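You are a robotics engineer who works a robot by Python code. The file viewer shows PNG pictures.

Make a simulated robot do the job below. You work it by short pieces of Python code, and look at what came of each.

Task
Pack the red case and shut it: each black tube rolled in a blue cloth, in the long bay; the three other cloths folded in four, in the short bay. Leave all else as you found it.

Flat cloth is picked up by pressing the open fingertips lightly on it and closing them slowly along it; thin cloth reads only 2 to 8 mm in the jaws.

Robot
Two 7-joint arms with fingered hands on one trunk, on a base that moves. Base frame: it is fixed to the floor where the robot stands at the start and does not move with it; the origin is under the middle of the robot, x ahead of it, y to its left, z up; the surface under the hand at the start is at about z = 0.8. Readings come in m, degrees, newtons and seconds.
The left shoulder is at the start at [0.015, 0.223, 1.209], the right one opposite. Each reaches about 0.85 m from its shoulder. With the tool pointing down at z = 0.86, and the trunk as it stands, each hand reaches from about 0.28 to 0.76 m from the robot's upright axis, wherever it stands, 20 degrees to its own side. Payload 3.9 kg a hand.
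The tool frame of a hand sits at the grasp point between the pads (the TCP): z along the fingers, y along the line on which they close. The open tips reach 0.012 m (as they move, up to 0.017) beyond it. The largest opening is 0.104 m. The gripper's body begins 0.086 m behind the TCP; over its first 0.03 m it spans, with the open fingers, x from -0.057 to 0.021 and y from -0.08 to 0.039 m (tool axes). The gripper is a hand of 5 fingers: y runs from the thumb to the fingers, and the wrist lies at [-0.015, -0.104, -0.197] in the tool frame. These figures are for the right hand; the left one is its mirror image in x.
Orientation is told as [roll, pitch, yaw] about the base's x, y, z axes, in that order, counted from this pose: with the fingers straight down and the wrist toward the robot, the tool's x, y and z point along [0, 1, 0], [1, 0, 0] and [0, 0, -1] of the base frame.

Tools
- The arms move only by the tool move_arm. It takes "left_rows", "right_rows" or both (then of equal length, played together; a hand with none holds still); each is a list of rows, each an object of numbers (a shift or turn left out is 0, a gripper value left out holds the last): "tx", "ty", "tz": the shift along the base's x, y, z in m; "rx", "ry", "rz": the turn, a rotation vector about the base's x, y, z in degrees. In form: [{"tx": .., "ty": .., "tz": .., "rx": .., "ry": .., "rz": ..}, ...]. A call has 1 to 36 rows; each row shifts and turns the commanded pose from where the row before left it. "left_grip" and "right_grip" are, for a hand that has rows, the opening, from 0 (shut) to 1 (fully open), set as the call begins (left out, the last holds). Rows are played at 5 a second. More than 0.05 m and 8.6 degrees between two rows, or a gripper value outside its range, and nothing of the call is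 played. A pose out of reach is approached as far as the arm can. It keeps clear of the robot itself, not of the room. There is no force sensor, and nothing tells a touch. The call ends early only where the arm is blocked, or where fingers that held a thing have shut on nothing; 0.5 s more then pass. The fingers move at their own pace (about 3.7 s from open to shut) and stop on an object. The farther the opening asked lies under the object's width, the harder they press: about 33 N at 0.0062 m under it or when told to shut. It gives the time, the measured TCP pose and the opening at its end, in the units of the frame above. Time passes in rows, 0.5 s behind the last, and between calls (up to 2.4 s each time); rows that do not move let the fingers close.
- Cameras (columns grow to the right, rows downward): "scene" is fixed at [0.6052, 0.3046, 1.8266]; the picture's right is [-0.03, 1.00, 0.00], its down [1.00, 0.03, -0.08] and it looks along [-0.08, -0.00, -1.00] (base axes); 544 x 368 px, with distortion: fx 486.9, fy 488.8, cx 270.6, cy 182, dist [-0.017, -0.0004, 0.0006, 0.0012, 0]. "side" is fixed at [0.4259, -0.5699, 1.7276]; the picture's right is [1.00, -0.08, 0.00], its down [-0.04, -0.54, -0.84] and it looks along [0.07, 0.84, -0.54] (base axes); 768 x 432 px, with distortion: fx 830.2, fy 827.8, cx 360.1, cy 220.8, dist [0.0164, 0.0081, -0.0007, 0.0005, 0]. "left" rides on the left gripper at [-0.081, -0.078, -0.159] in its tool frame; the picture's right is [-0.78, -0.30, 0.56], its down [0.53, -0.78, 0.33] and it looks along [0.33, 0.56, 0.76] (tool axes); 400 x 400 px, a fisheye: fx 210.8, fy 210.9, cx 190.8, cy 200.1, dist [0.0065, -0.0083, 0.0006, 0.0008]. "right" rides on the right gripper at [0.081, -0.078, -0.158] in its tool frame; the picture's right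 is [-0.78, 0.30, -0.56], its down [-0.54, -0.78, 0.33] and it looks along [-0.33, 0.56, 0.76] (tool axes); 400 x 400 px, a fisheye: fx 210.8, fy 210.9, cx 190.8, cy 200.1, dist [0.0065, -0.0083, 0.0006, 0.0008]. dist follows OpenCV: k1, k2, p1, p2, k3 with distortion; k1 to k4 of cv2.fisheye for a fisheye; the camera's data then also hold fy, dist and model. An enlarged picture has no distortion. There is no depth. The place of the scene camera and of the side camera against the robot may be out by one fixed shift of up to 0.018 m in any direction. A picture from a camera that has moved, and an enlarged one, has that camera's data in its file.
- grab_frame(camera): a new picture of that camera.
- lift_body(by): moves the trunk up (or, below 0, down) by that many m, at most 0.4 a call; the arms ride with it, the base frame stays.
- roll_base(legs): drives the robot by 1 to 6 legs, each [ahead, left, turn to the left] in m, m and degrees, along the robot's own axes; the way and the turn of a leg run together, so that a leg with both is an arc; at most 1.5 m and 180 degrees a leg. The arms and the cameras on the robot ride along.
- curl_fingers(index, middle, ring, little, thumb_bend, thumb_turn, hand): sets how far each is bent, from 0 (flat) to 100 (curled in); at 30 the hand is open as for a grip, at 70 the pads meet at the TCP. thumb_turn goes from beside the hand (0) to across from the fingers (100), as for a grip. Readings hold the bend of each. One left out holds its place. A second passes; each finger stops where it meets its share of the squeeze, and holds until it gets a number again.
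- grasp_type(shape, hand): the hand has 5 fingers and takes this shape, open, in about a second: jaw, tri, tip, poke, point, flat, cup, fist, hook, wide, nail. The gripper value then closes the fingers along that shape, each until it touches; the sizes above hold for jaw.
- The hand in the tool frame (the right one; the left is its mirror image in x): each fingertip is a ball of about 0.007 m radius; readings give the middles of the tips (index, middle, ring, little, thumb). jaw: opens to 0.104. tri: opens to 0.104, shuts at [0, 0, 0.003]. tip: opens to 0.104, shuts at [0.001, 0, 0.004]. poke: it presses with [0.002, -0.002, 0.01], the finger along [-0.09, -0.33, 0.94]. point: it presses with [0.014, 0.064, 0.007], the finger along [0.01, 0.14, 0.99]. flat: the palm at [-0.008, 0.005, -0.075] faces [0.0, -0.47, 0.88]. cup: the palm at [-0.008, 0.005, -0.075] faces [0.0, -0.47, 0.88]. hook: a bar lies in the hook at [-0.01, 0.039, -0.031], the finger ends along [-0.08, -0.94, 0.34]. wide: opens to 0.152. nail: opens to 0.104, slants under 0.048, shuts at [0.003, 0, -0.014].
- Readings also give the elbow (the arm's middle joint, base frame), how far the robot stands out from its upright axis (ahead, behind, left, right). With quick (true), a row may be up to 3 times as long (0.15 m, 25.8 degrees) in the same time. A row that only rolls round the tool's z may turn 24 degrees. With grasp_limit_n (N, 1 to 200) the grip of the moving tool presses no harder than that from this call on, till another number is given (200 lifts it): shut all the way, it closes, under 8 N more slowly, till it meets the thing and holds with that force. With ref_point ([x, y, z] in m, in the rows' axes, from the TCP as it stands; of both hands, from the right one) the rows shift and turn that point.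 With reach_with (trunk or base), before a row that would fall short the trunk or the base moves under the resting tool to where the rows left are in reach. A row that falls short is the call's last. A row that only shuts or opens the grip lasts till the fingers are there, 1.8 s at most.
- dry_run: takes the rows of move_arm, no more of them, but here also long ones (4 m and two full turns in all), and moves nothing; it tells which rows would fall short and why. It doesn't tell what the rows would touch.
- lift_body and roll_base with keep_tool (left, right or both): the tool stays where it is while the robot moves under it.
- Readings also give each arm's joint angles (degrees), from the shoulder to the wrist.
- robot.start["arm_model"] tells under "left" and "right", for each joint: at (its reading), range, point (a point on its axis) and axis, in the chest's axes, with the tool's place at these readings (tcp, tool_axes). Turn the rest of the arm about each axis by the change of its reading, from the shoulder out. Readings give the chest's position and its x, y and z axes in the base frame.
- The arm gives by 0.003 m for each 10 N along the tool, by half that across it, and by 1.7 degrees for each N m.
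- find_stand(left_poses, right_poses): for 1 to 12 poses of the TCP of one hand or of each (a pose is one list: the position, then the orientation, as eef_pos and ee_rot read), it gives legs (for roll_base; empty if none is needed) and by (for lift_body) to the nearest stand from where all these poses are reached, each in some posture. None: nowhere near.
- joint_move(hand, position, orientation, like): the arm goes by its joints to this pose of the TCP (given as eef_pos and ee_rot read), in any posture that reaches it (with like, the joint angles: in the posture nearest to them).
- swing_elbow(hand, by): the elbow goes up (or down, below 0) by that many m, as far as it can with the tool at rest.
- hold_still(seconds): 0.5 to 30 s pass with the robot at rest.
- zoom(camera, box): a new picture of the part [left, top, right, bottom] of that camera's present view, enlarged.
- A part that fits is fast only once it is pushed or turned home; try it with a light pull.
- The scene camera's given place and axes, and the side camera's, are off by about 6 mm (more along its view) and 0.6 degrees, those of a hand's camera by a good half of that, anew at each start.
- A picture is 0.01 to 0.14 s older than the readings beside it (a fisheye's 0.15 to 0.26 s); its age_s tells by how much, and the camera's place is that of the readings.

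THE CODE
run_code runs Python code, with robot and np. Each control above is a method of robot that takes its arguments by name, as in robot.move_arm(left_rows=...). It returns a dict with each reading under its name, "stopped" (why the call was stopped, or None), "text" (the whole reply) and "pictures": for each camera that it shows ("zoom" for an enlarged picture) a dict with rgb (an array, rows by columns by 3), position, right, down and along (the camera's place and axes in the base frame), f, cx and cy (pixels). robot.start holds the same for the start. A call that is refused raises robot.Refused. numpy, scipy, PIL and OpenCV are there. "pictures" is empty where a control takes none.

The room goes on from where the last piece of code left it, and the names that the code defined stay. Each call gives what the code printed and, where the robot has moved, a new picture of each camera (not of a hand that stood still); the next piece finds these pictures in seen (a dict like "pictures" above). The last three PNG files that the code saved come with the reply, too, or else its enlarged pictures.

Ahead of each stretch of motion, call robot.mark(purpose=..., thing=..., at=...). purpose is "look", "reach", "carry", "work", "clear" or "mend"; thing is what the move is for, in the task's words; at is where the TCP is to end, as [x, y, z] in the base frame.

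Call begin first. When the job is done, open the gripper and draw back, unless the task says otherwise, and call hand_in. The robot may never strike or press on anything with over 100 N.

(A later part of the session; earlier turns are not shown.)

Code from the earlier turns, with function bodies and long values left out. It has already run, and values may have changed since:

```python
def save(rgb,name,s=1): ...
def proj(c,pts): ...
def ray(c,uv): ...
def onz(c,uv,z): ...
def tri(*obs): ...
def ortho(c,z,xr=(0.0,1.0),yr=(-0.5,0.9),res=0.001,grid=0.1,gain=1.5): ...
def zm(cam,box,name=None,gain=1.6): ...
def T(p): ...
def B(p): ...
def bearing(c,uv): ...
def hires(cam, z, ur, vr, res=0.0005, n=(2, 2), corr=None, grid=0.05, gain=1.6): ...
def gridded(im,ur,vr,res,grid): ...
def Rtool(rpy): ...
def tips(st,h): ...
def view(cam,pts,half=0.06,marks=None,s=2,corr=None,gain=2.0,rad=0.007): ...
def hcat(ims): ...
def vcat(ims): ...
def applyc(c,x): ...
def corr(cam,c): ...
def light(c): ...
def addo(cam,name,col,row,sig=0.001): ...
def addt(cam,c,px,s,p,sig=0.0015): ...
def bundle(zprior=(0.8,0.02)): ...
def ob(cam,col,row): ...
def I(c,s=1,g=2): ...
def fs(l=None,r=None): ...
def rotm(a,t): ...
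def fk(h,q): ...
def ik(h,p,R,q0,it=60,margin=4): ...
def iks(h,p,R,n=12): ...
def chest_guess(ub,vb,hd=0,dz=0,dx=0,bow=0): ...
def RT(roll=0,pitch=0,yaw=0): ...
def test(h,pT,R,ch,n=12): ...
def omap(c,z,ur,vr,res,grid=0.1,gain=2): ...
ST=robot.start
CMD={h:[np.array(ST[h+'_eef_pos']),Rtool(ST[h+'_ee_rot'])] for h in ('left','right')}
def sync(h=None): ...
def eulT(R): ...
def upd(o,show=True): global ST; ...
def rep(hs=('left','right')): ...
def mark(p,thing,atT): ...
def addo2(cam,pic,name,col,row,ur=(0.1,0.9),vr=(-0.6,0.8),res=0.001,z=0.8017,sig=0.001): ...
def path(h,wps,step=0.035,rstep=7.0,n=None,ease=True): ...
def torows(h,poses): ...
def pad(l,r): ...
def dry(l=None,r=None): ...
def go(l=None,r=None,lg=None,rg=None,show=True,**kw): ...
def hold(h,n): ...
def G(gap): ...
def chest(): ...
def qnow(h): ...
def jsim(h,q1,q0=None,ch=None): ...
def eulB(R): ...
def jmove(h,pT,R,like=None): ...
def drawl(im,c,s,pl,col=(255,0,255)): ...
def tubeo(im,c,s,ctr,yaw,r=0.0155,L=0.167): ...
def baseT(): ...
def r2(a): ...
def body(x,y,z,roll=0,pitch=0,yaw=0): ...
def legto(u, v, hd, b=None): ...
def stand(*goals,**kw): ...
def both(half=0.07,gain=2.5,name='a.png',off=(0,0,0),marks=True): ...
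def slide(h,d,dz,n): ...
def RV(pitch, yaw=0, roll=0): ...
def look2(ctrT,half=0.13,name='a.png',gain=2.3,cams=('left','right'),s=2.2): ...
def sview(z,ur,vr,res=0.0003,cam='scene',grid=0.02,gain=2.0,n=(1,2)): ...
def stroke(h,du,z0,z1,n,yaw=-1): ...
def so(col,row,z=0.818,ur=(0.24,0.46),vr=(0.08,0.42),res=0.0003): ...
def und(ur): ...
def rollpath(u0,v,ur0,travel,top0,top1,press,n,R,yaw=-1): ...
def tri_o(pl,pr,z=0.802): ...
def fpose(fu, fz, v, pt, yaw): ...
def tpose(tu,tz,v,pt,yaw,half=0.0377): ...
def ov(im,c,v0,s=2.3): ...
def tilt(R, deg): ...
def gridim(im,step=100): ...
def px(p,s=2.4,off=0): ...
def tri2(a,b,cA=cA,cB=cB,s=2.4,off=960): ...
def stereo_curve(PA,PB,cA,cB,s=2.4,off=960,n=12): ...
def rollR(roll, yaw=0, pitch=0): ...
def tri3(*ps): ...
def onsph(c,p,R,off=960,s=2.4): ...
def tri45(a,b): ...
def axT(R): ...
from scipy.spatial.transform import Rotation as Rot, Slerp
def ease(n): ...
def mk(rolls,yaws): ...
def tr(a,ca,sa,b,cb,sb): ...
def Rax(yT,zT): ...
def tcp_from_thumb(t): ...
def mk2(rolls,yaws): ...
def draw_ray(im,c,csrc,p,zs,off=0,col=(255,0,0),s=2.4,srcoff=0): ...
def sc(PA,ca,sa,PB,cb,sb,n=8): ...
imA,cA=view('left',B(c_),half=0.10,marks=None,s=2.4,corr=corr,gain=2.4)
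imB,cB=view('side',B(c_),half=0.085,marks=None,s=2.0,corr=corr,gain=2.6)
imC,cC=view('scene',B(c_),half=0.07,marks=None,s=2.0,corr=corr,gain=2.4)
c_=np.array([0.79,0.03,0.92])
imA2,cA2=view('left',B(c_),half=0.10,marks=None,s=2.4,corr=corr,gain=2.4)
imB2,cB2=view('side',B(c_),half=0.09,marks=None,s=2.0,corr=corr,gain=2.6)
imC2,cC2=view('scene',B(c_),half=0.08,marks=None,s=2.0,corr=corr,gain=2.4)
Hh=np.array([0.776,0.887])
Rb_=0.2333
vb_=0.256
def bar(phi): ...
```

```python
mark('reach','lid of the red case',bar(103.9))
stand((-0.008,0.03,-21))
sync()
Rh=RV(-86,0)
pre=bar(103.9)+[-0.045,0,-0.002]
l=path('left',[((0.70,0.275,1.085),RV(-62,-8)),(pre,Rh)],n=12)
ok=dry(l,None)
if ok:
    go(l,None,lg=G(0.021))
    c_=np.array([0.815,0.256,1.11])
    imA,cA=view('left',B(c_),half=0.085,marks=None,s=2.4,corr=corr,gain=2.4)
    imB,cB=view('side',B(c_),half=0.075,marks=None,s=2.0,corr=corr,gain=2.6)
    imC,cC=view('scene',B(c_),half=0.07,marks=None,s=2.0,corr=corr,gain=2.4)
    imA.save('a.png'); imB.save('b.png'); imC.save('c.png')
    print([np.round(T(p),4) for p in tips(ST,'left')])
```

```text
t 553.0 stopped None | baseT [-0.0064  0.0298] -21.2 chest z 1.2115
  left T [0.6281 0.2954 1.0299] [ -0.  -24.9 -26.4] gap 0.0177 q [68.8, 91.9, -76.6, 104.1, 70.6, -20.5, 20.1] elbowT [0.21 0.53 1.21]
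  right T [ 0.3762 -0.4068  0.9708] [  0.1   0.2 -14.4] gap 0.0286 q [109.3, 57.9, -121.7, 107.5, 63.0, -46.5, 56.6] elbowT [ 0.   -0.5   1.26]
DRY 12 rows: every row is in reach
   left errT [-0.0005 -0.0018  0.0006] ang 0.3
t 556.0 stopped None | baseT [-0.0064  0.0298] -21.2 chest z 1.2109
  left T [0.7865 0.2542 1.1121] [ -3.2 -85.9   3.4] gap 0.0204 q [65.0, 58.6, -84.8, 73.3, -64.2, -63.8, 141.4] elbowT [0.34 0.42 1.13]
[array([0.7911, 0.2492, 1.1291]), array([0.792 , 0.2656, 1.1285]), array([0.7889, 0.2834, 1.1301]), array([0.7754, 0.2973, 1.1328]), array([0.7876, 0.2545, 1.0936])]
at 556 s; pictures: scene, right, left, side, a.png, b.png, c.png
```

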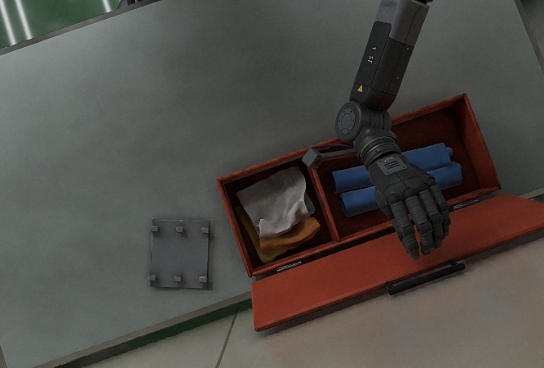

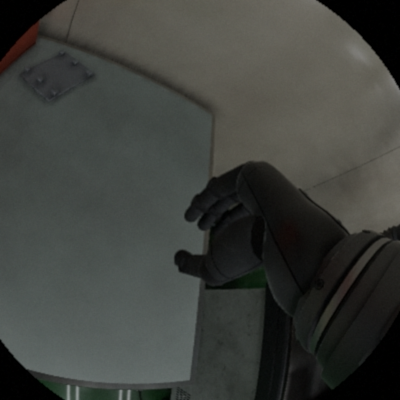

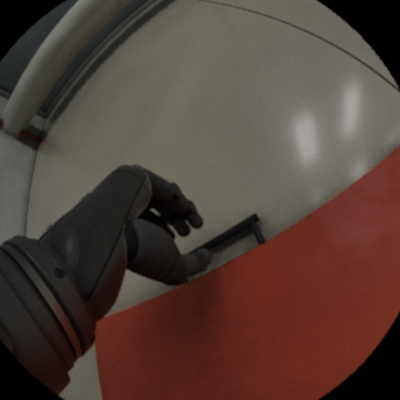

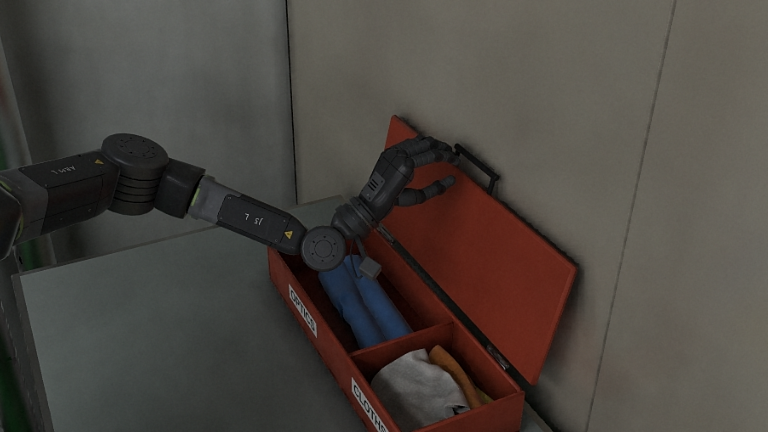

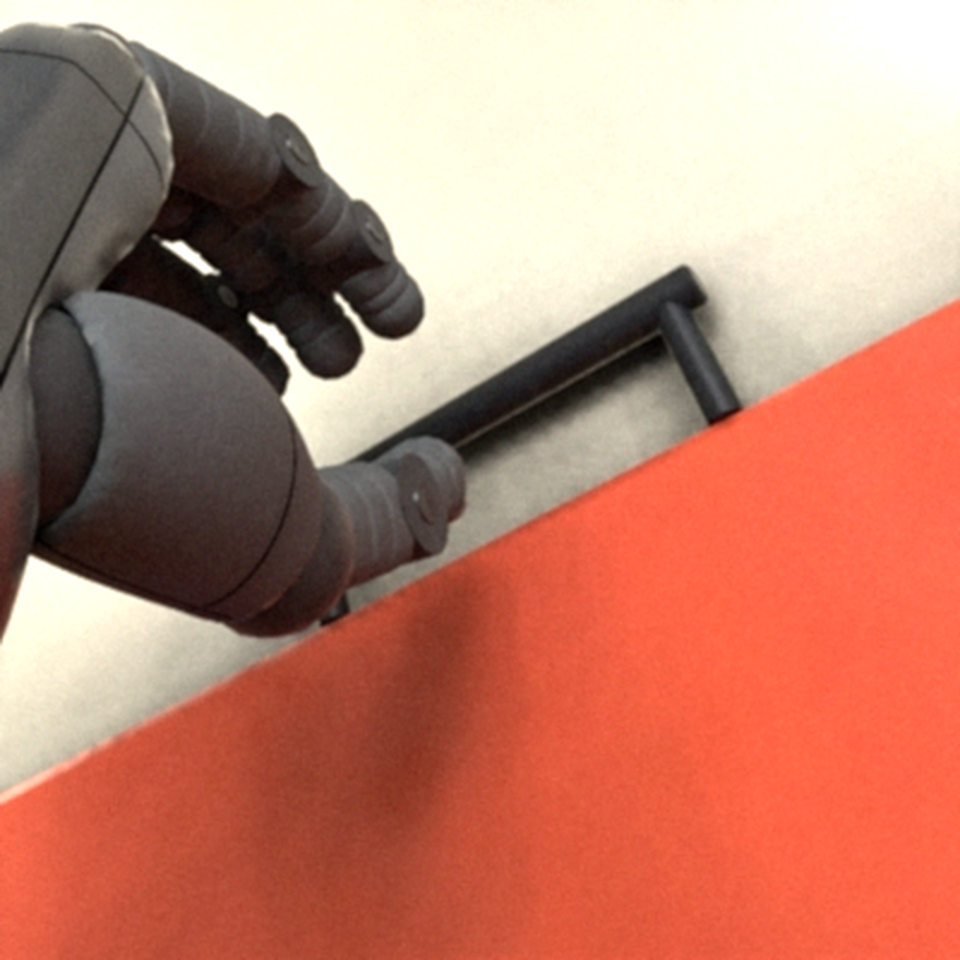

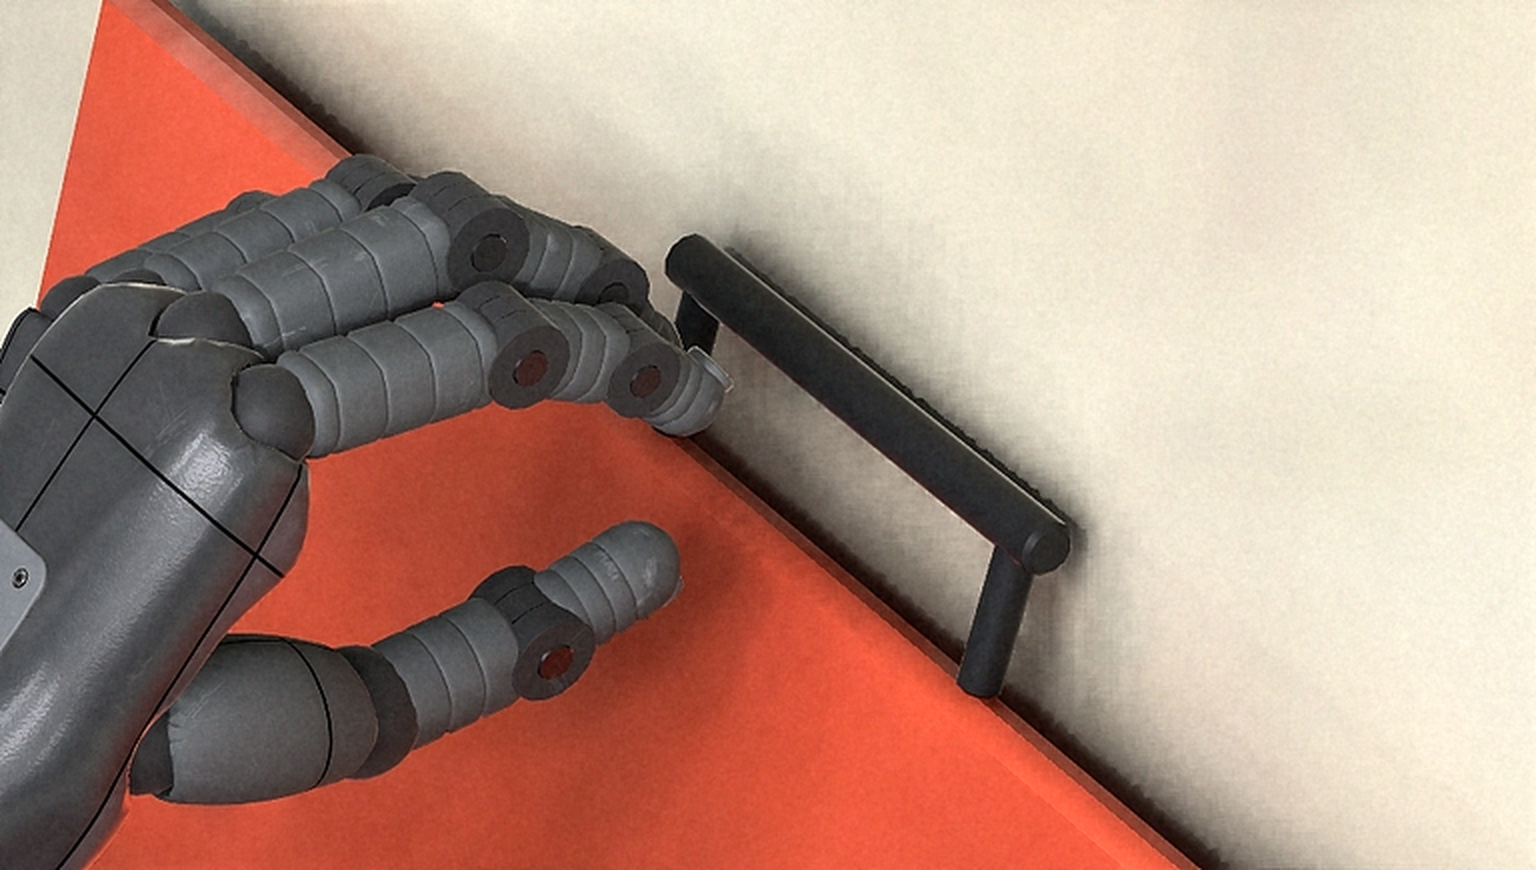

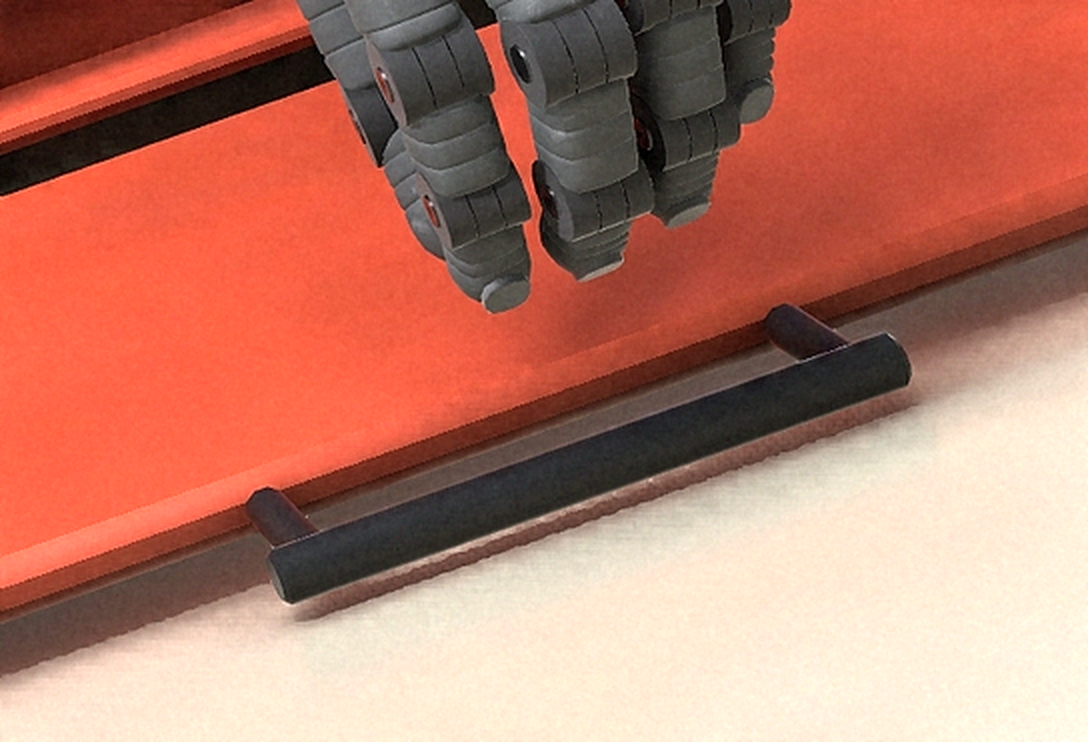

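```python
print('index',tr((392,305),cA,2.4,(686,398),cB,2.0),tr((490,278),cC,2.0,(686,398),cB,2.0))
print('thumb',tr((431,473),cA,2.4,(640,560),cB,2.0))
print('barR',tr((696,284),cA,2.4,(1046,550),cB,2.0),tr((280,578),cC,2.0,(1046,550),cB,2.0))
print('barL',tr((903,358),cC,2.0,(690,260),cB,2.0))
print('postR',tr((725,412),cA,2.4,(978,686),cB,2.0))
print(np.round(axT(CMD['left'][1]),3) if isinstance(CMD['left'],(tuple,list)) else CMD['left'])
print([np.round(T(p),4) for p in tips(ST,'left')], ST['left_bend'])
```

```text
index (array([0.7907, 0.2475, 1.1286]), [0.0005, 0.0005]) (array([0.7925, 0.2482, 1.1275]), [0.0007, 0.0007])
thumb (array([0.788 , 0.2528, 1.0948]), [0.0005, 0.0005])
barR (array([0.8313, 0.1991, 1.1144]), [0.0003, 0.0003]) (array([0.8317, 0.1988, 1.1141]), [0.0003, 0.0003])
barL (array([0.8329, 0.3147, 1.1126]), [0.0005, 0.0005])
postR (array([0.8247, 0.2056, 1.087 ]), [0.0007, 0.0007])
[[ 0.     1.     0.   ]
 [ 0.07  -0.     0.998]
 [ 0.998 -0.    -0.07 ]]
[array([0.7911, 0.2492, 1.1291]), array([0.792 , 0.2656, 1.1285]), array([0.7889, 0.2834, 1.1301]), array([0.7754, 0.2973, 1.1328]), array([0.7876, 0.2545, 1.0936])] [62.0, 62.0, 62.0, 62.0, 62.0, 100.0]
at 556 s; pictures: none, as the robot has not moved
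```

```python
Rh=RV(-92,0); ph=np.array([0.8272,0.255,1.115])
l=path('left',[(ph+[-0.012,0,0],Rh),(ph,Rh)],n=7)
if dry(l,None):
    go(l,None)
    print([np.round(T(p),4) for p in tips(ST,'left')])
    go(hold('left',5),None,lg=0)
    print([np.round(T(p),4) for p in tips(ST,'left')])
    c_=np.array([0.825,0.256,1.11])
    imA,cA=view('left',B(c_),half=0.06,marks=None,s=2.4,corr=corr,gain=2.4)
    imB,cB=view('side',B(c_),half=0.06,marks=None,s=2.0,corr=corr,gain=2.6)
    imA.save('a.png'); imB.save('b.png')
```

```text
DRY 7 rows: every row is in reach
   left errT [ 0.0001 -0.0021  0.001 ] ang 0.1
t 557.9 stopped None | baseT [-0.0064  0.0297] -21.2 chest z 1.2109
  left T [0.8273 0.2529 1.116 ] [-178.1  -88.   178.2] gap 0.0201 q [66.4, 48.1, -85.3, 52.0, -73.1, -64.4, 153.9] elbowT [0.37 0.37 1.12]
[array([0.83  , 0.2479, 1.1334]), array([0.831 , 0.2643, 1.1329]), array([0.8278, 0.282 , 1.1342]), array([0.814 , 0.2959, 1.1355]), array([0.8312, 0.2532, 1.1   ])]
   left errT [ 0.0003 -0.0026 -0.0006] ang 0.2
t 559.9 stopped None | baseT [-0.0064  0.0297] -21.2 chest z 1.2108
  left T [0.8275 0.2524 1.1144] [ 173.5  -88.  -173.4] gap 0.0041 q [66.3, 48.1, -85.4, 52.0, -73.2, -64.5, 153.8] elbowT [0.37 0.37 1.12]
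[array([0.8302, 0.2476, 1.1225]), array([0.8317, 0.2627, 1.1233]), array([0.8283, 0.281 , 1.122 ]), array([0.815 , 0.2958, 1.1215]), array([0.8304, 0.2524, 1.106 ])]
at 560 s; pictures: scene, left, side, a.png, b.png
```

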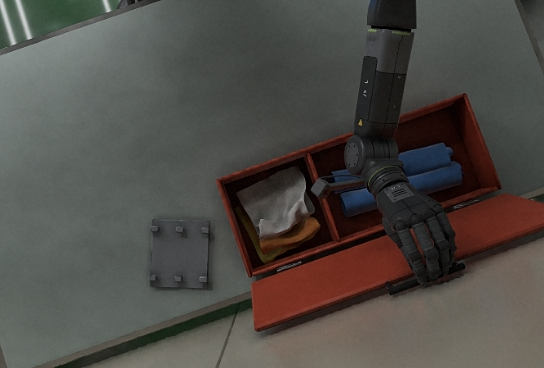

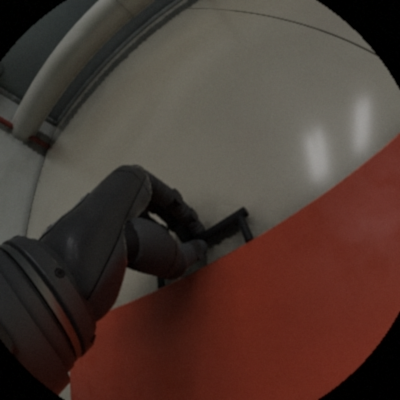

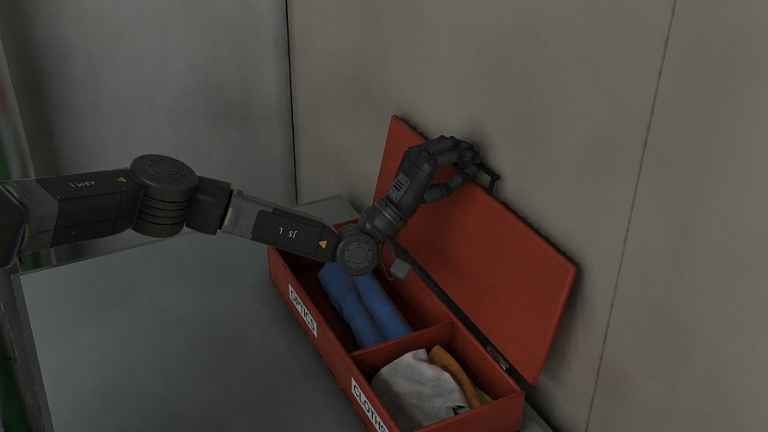

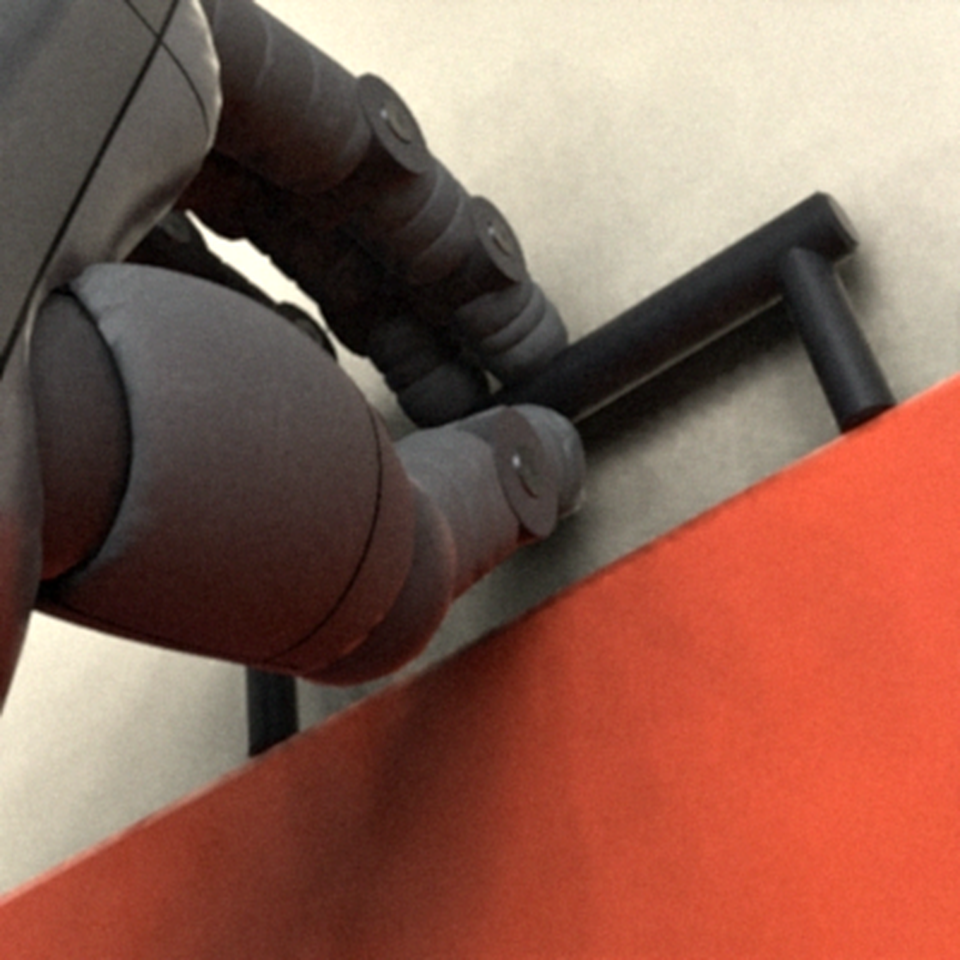

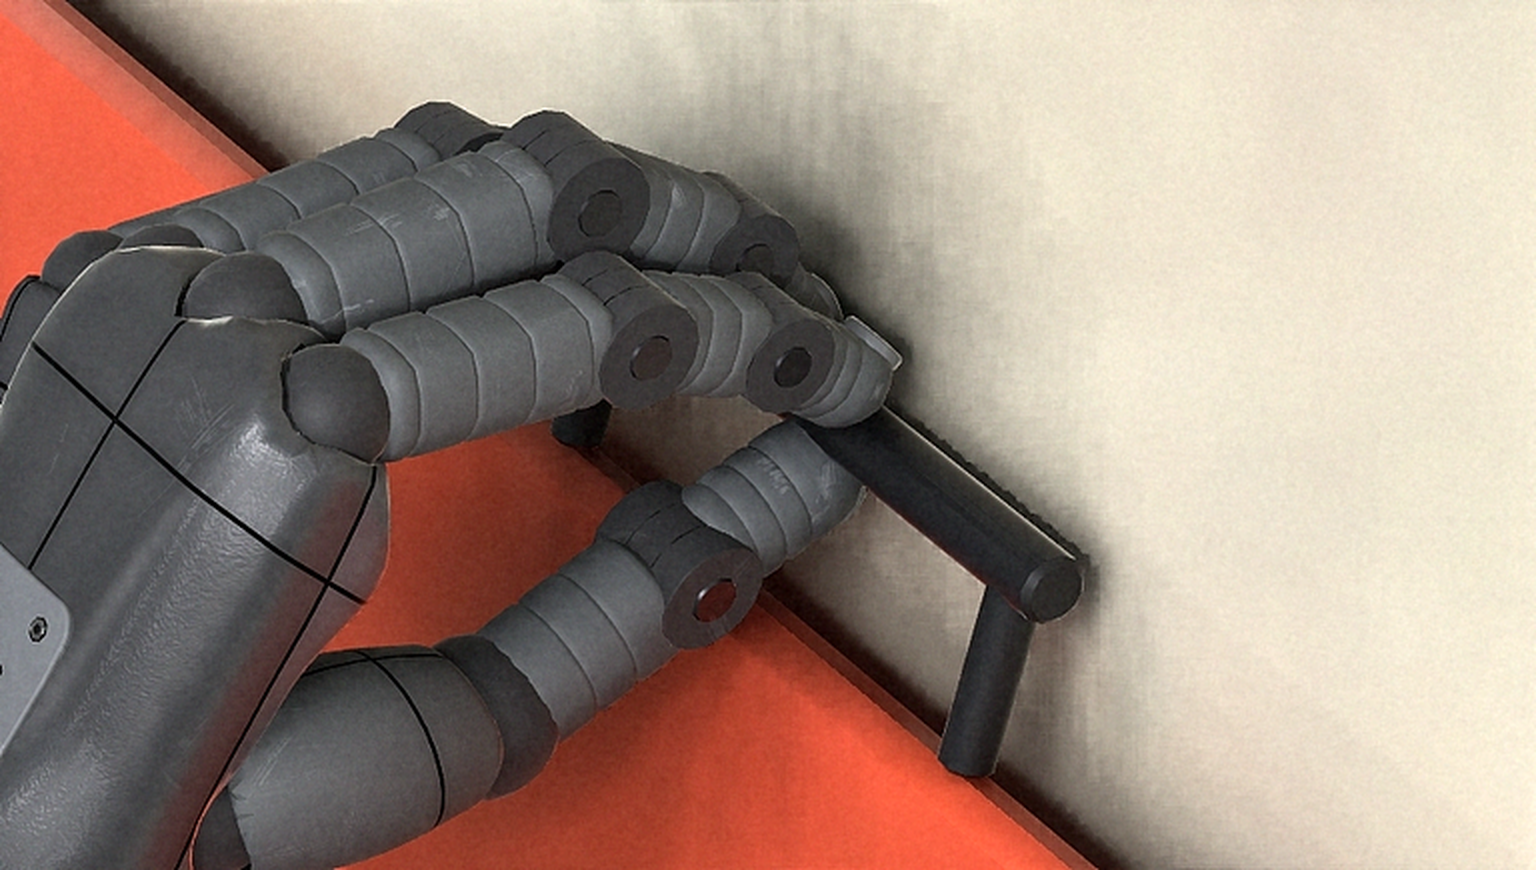

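```python
print(ph, Hh)
print({k:(v if not isinstance(v,(tuple,list)) else [np.round(x,3) for x in v]) for k,v in CMD.items()})
for p in (103.9,95,85,60,30,1.5): print(p, np.round(bar(p),4))
```

```text
[0.8272 0.255  1.115 ] [0.776 0.887]
{'left': [array([0.682, 0.533, 1.115]), array([[-0.357, -0.033,  0.934],
       [ 0.934, -0.012,  0.357],
       [ 0.   ,  0.999,  0.035]])], 'right': [array([ 0.497, -0.246,  0.971]), array([[-0.113,  0.994, -0.004],
       [ 0.994,  0.113,  0.001],
       [ 0.002, -0.003, -1.   ]])]}
103.9 [0.832  0.256  1.1135]
95 [0.7963 0.256  1.1194]
85 [0.7557 0.256  1.1194]
60 [0.6594 0.256  1.089 ]
30 [0.574  0.256  1.0036]
1.5 [0.5428 0.256  0.8931]
at 560 s; pictures: none, as the robot has not moved
```

```python
def about_hinge(pT,R,dphi):
    # closing = dphi<0 ; pitch changes by dphi
    d=np.array([pT[0]-Hh[0],pT[2]-Hh[1]]); r=np.hypot(*d); a=np.arctan2(d[1],-d[0])+np.radians(dphi)
    return np.array([Hh[0]-r*np.cos(a),pT[1],Hh[1]+r*np.sin(a)]), Rot.from_rotvec(B([0,np.radians(dphi),0])).as_matrix()@R
for d in (-5,-10,-19):
    p_,R_=about_hinge(ph,Rh,d); print(d,np.round(p_,4),axT(R_))
rows=[(B(about_hinge(ph,Rh,d)[0]),about_hinge(ph,Rh,d)[1]) for d in np.arange(-2,-20.1,-3)]
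dry(rows)
a,_=view('side',B(bar(80)),half=0.28,s=1.6,corr=corr,gain=1.6)
b,_=view('left',B(bar(103.9)),half=0.12,s=1.6,corr=corr,gain=1.6)
hcat([a,b]).save('v.png') if hcat([a,b]) is not None else None
```

```text
-5 [0.8071 0.255  1.1186] [[-0.      1.      0.    ]
 [-0.1219 -0.      0.9925]
 [ 0.9925  0.      0.1219]]
-10 [0.7868 0.255  1.1204] [[ 0.      1.      0.    ]
 [-0.2079 -0.      0.9781]
 [ 0.9781  0.      0.2079]]
-19 [0.7502 0.255  1.1192] [[-0.      1.      0.    ]
 [-0.3584 -0.      0.9336]
 [ 0.9336  0.      0.3584]]
DRY 7 rows: every row is in reach
at 560 s; pictures: scene, side, v.png
```

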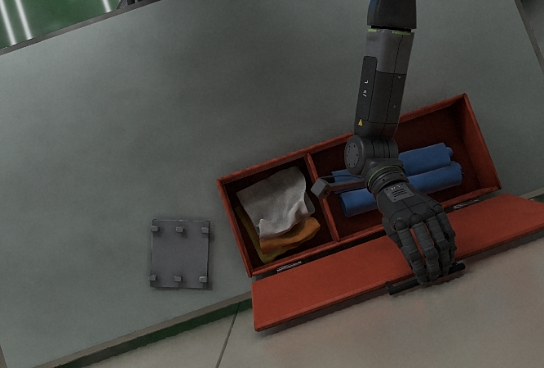

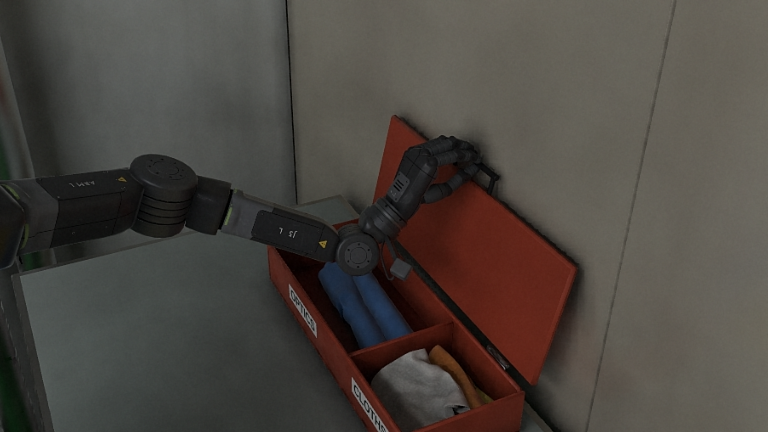

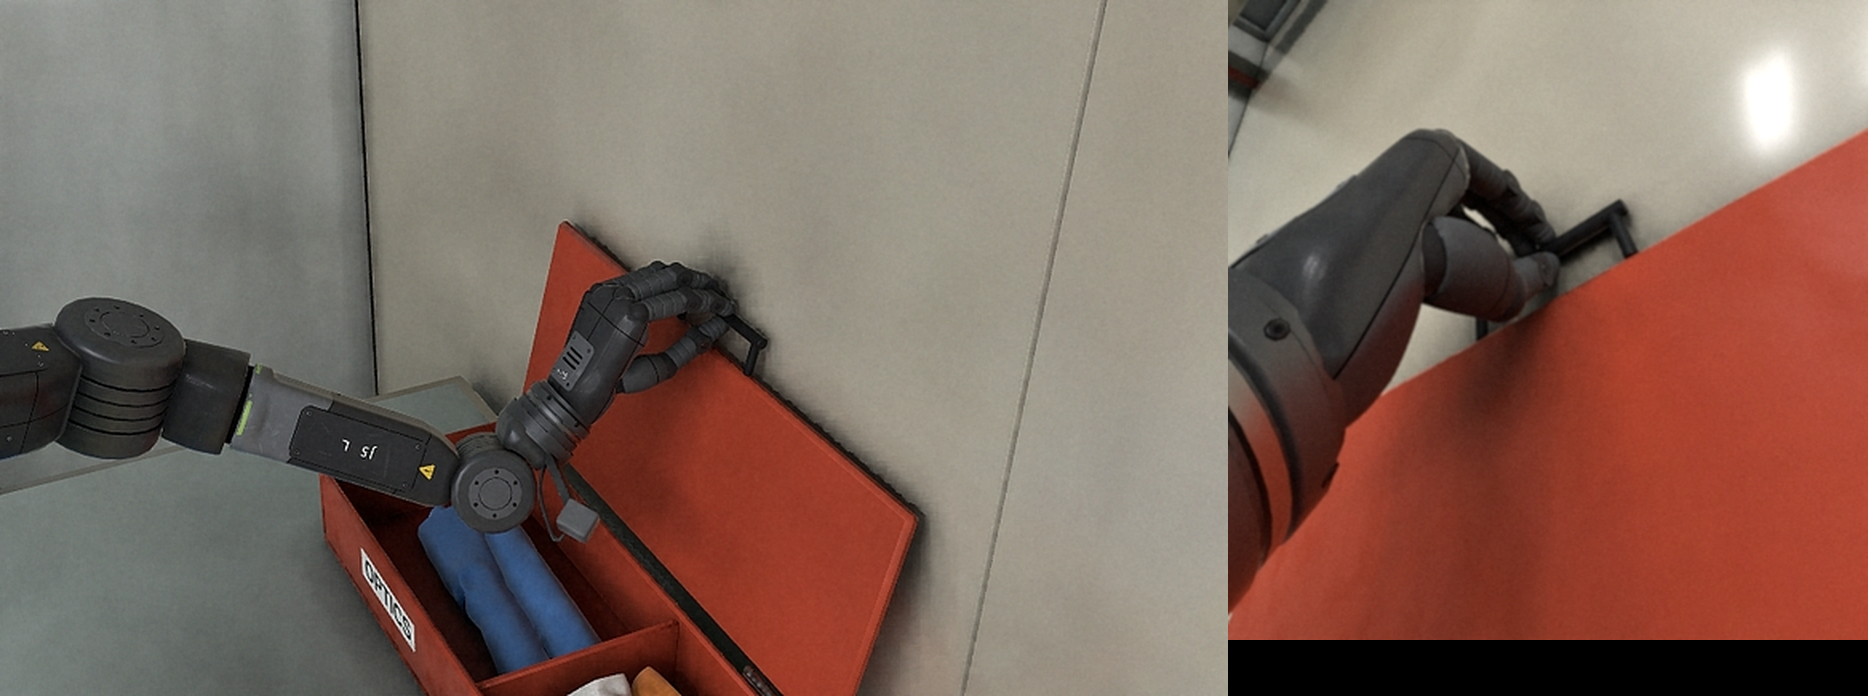

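```python
mark('work','lid of the red case',about_hinge(ph,Rh,-13)[0])
rows=[(B(about_hinge(ph,Rh,d)[0]),about_hinge(ph,Rh,d)[1]) for d in (-1,-2.5,-4.5,-7,-9.5,-11.5,-13)]
o=go(rows)
print(np.round([T(t) for t in tips(ST,'left')],4))
mk=[B(bar(90.9)+np.array([0,dv,0])) for dv in (-0.057,0.057)]
a,_=view('side',B(bar(91)),half=0.12,marks=mk,s=2.0,corr=corr,gain=1.8,rad=0.006)
b,_=view('left',B(bar(91)),half=0.09,marks=mk,s=2.0,corr=corr,gain=1.8,rad=0.006)
hcat([a,b]).save('v.png')
```

```text
left errT [ 0.0015 -0.0024 -0.0006] ang 0.6
t 561.8 stopped None | baseT [-0.0064  0.0297] -21.2 chest z 1.2108
  left T [0.7761 0.2526 1.1201] [ 179.3  -75.4 -178.9] gap 0.0034 q [61.5, 49.4, -84.5, 56.0, -79.3, -80.4, 153.9] elbowT [0.36 0.38 1.1 ]
[[0.777  0.2477 1.1286]
 [0.7773 0.2622 1.129 ]
 [0.7744 0.2803 1.1274]
 [0.7621 0.2959 1.1243]
 [0.7807 0.2526 1.1125]]
at 562 s; pictures: scene, left, side
```

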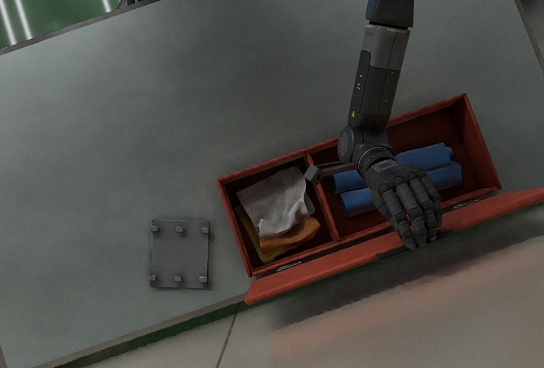

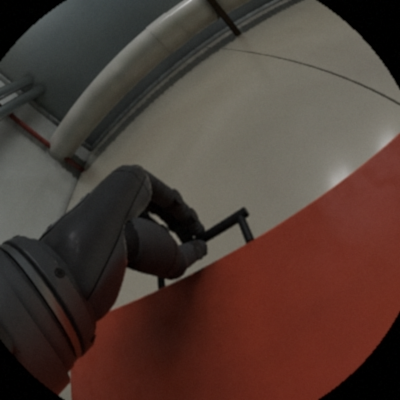

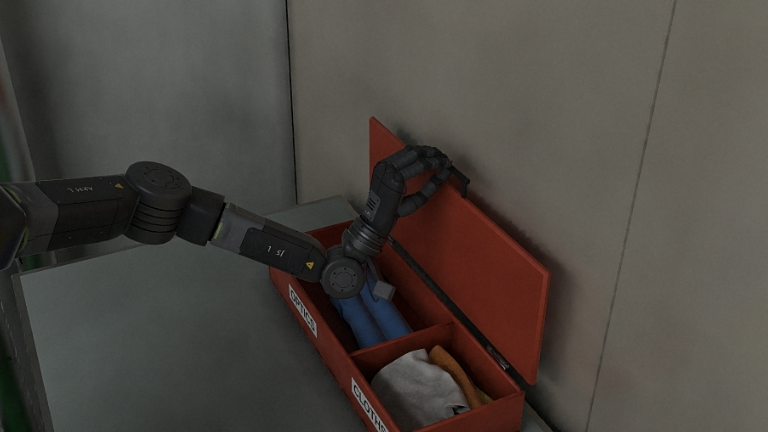

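```python
import os
mk=[B(bar(90.9)+np.array([0,dv,0])) for dv in (-0.057,0.057)]
a,ca=view('side',B(bar(91)),half=0.09,marks=mk,s=2.0,corr=corr,gain=2.2,rad=0.006)
b,cb=view('left',B(bar(91)),half=0.08,marks=mk,s=2.4,corr=corr,gain=2.2,rad=0.006)
print(a.size,b.size)
a.save('lid_a.png');b.save('lid_b.png')
c,cc=view('scene',B(bar(91)),half=0.09,marks=mk,s=2.0,corr=corr,gain=2.2,rad=0.006);c.save('lid_c.png')
print(os.getcwd())
```

```text
(1536, 870) (960, 960)
/workdir/runs/start0
at 562 s; pictures: lid_a.png, lid_b.png, lid_c.png
```

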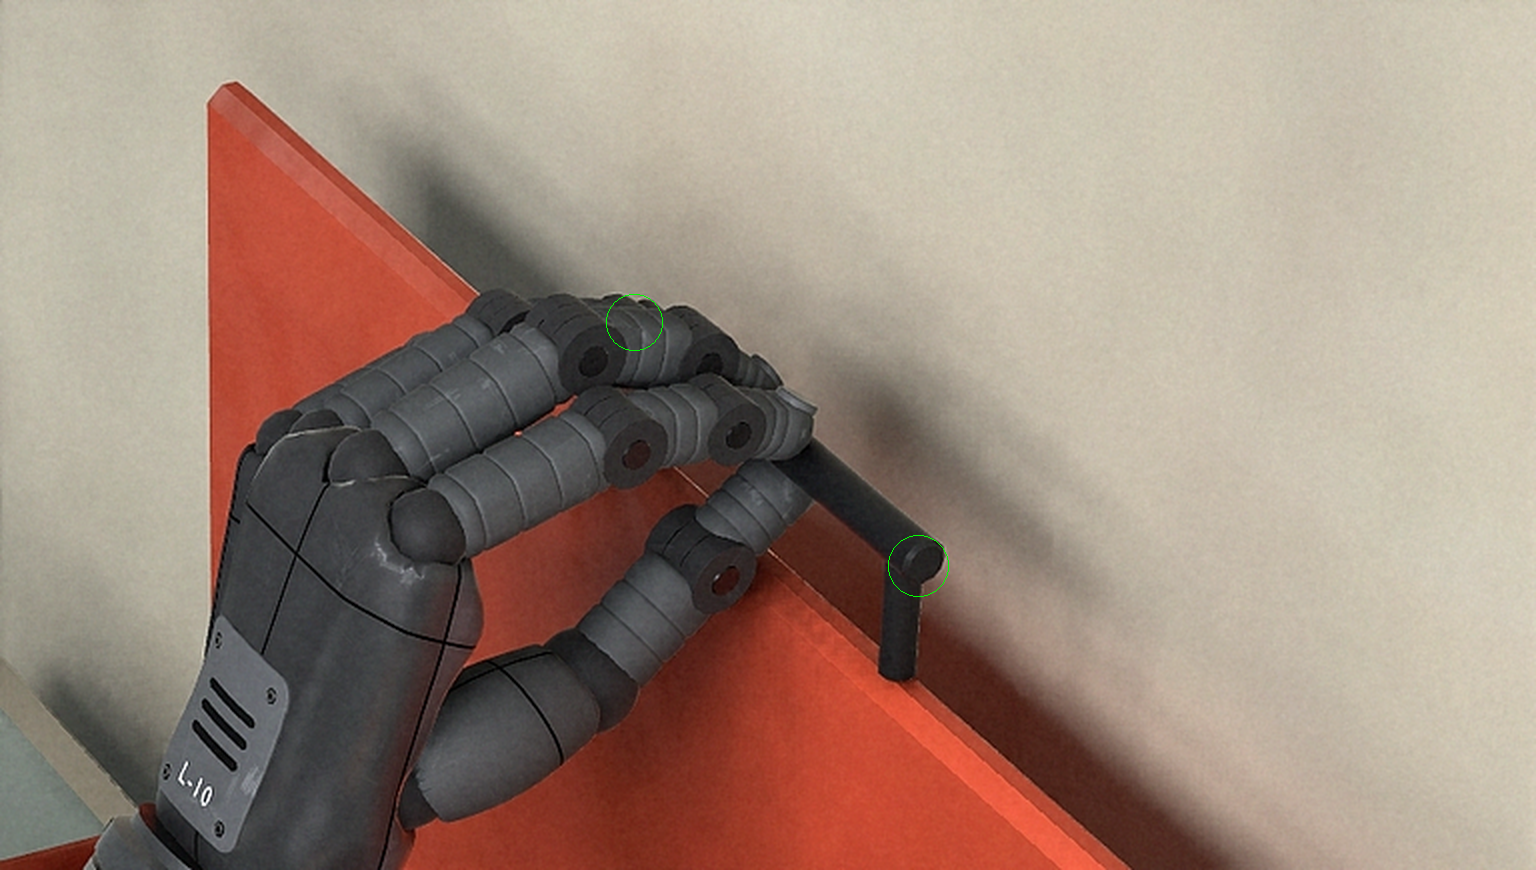

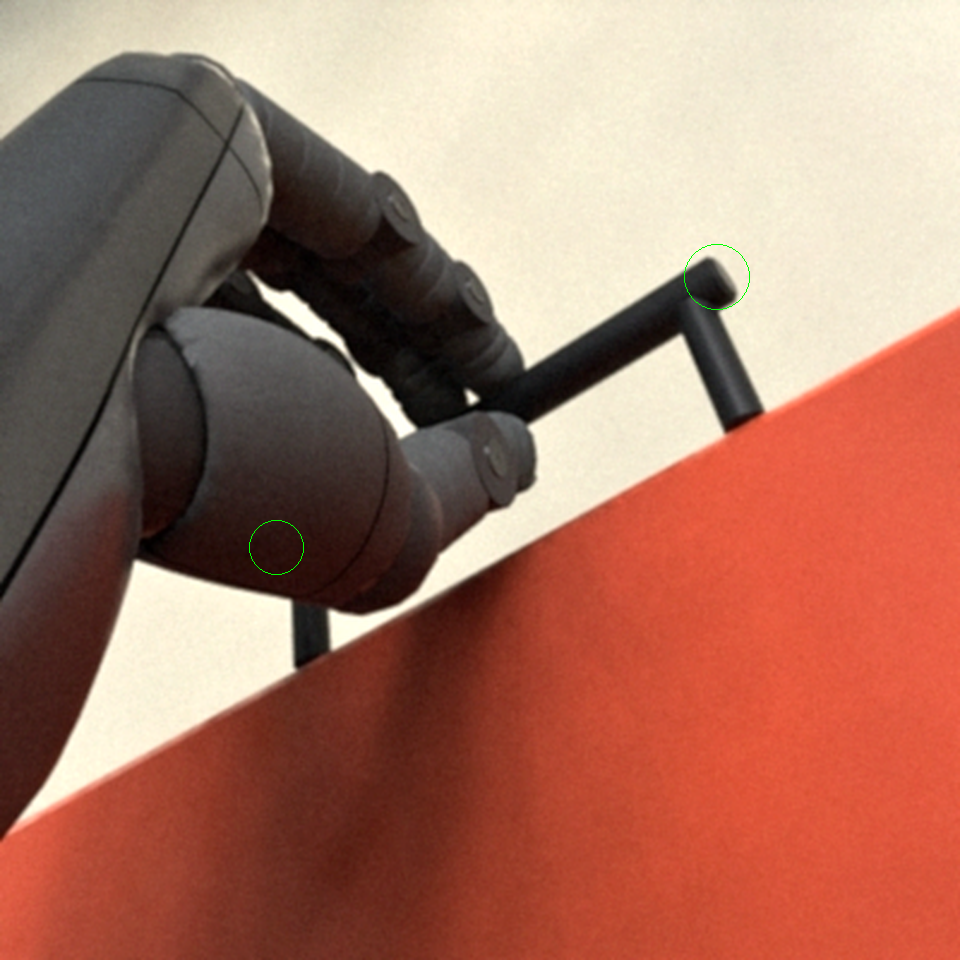

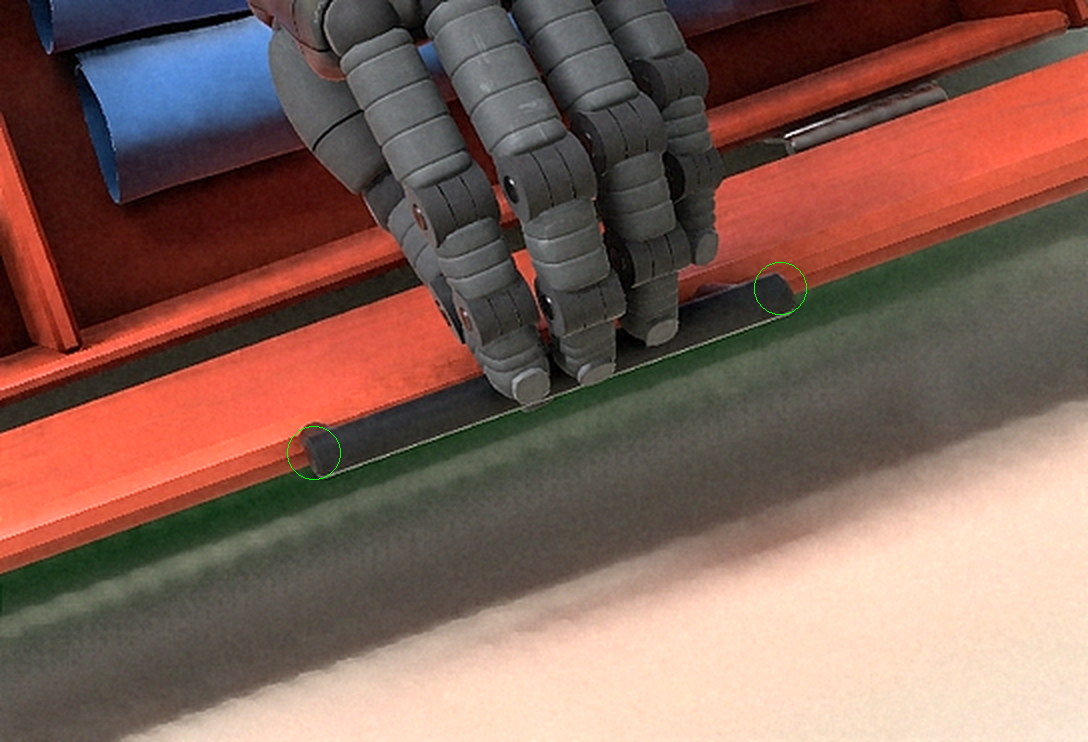

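```python
def hp(phi,pitch,dz=0.003,dr=0.0003):
    R=RV(pitch,0);ax=axT(R);b=bar(phi)+dr*np.array([-np.cos(np.radians(phi)),0,np.sin(np.radians(phi))])
    p=b-dz*ax[2];p[1]=0.255
    return p,R
print(hp(90.9,-105,0.005)[0],T(CMD['left'][0]))
seq=[(90.9,-101,.0048),(90.8,-95,.0044),(90.6,-88,.004),(90.2,-81,.0035),(89.6,-74,.003),(88.6,-67,.0025),(87.2,-60,.002),(85.2,-54,.002),(82.5,-49,.002),(79,-45,.002),(75.5,-42,.002),(73,-41,.002)]
rows=[(B(hp(*s)[0]),hp(*s)[1]) for s in seq]
seq2=[(69,-40),(63,-40),(56,-40),(49,-40),(42,-41),(35,-42),(28,-44),(21,-46),(15,-48),(10,-50),(6,-51),(3,-52),(1.5,-52)]
rows2=[(B(hp(*s,.002)[0]),hp(*s,.002)[1]) for s in seq2]
ok=dry(rows+rows2)
if ok:
    mark('work','lid of the red case',hp(*seq[-1])[0])
    o=go(rows,lg=0,grasp_limit_n=9)
    print(np.round([T(t) for t in tips(ST,'left')],4),bar(73))
```

```text
[0.7748 0.255  1.1193] [0.7746 0.255  1.1207]
DRY 25 rows: every row is in reach
   left errT [ 0.0532 -0.001   0.0095] ang 16.3
   !! time: 563.8
left_eef_pos: [0.619, 0.5083, 1.1214]
left_ee_rot: [-0.1, -57.3, 21.3]
left_finger_gap: 0.0
left_shape: jaw
left_bend: [70.0, 71.0, 71.0, 71.0, 70.0, 100.0]
left_fingertips: [[-0.006, 0.005, 0.0036], [0.0112, 0.0042, 0.0039], [0.0277, 0.0035, 0.0007], [0.043, 0.0063, -0.0124], [0.0001, -0.0036, 0.0038]]
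left_joint angles: [73.9, 70.4, -80.9, 94.9, -18.4, -46.9, 103.0]
left_elbow: [0.12
t 563.8 stopped stopped in row 8 (left hand): the held thing left the tool; the commanded pose is now the measured one | baseT [-0.0064  0.0298] -21.2 chest z 1.2123
  left T [0.7596 0.254  1.1214] [ -0.1 -57.3   0.4] gap 0.0 q [73.9, 70.4, -80.9, 94.9, -18.4, -46.9, 103.0] elbowT [0.31 0.47 1.18]
[[0.7654 0.2481 1.1237]
 [0.7651 0.2653 1.1228]
 [0.7619 0.2818 1.1239]
 [0.7523 0.297  1.1334]
 [0.7609 0.2541 1.1163]] [0.7078 0.256  1.1101]
at 564 s; pictures: scene, left, side
```

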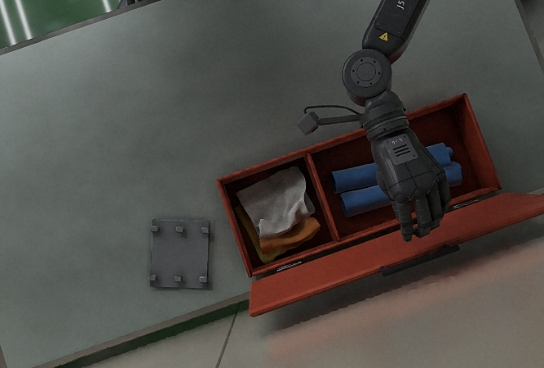

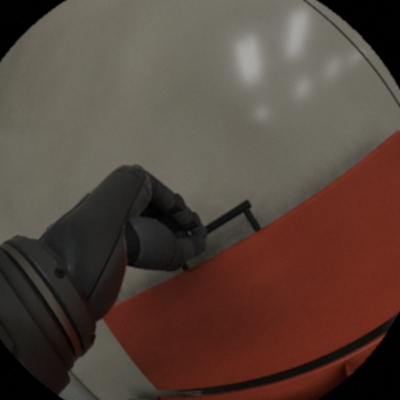

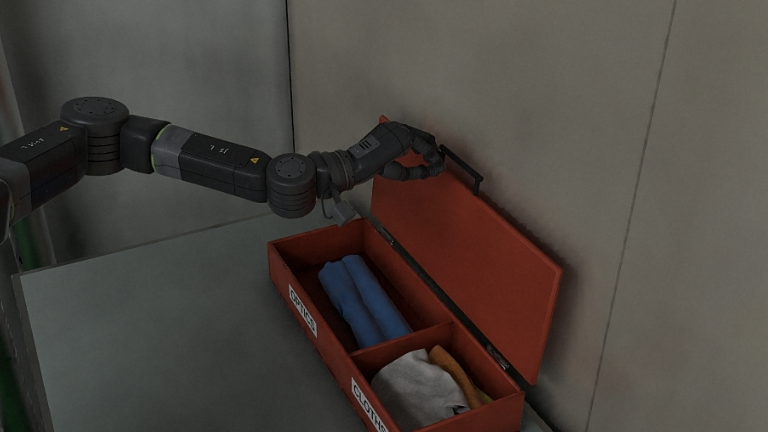

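```python
mk=[B(bar(p)+np.array([0,dv,0])) for dv in (-0.057,0.057) for p in (92,96,100,103.9)]
a,ca=view('side',B(bar(96)),half=0.09,marks=mk,s=2.0,corr=corr,gain=2.2,rad=0.004)
b,cb=view('left',B(bar(96)),half=0.08,marks=mk,s=2.4,corr=corr,gain=2.2,rad=0.004)
a.save('lid_a2.png');b.save('lid_b2.png')
c,cc=view('scene',B(bar(96)),half=0.09,marks=mk,s=2.0,corr=corr,gain=2.2,rad=0.004);c.save('lid_c2.png')
```

```text
at 564 s; pictures: lid_a2.png, lid_b2.png, lid_c2.png
```

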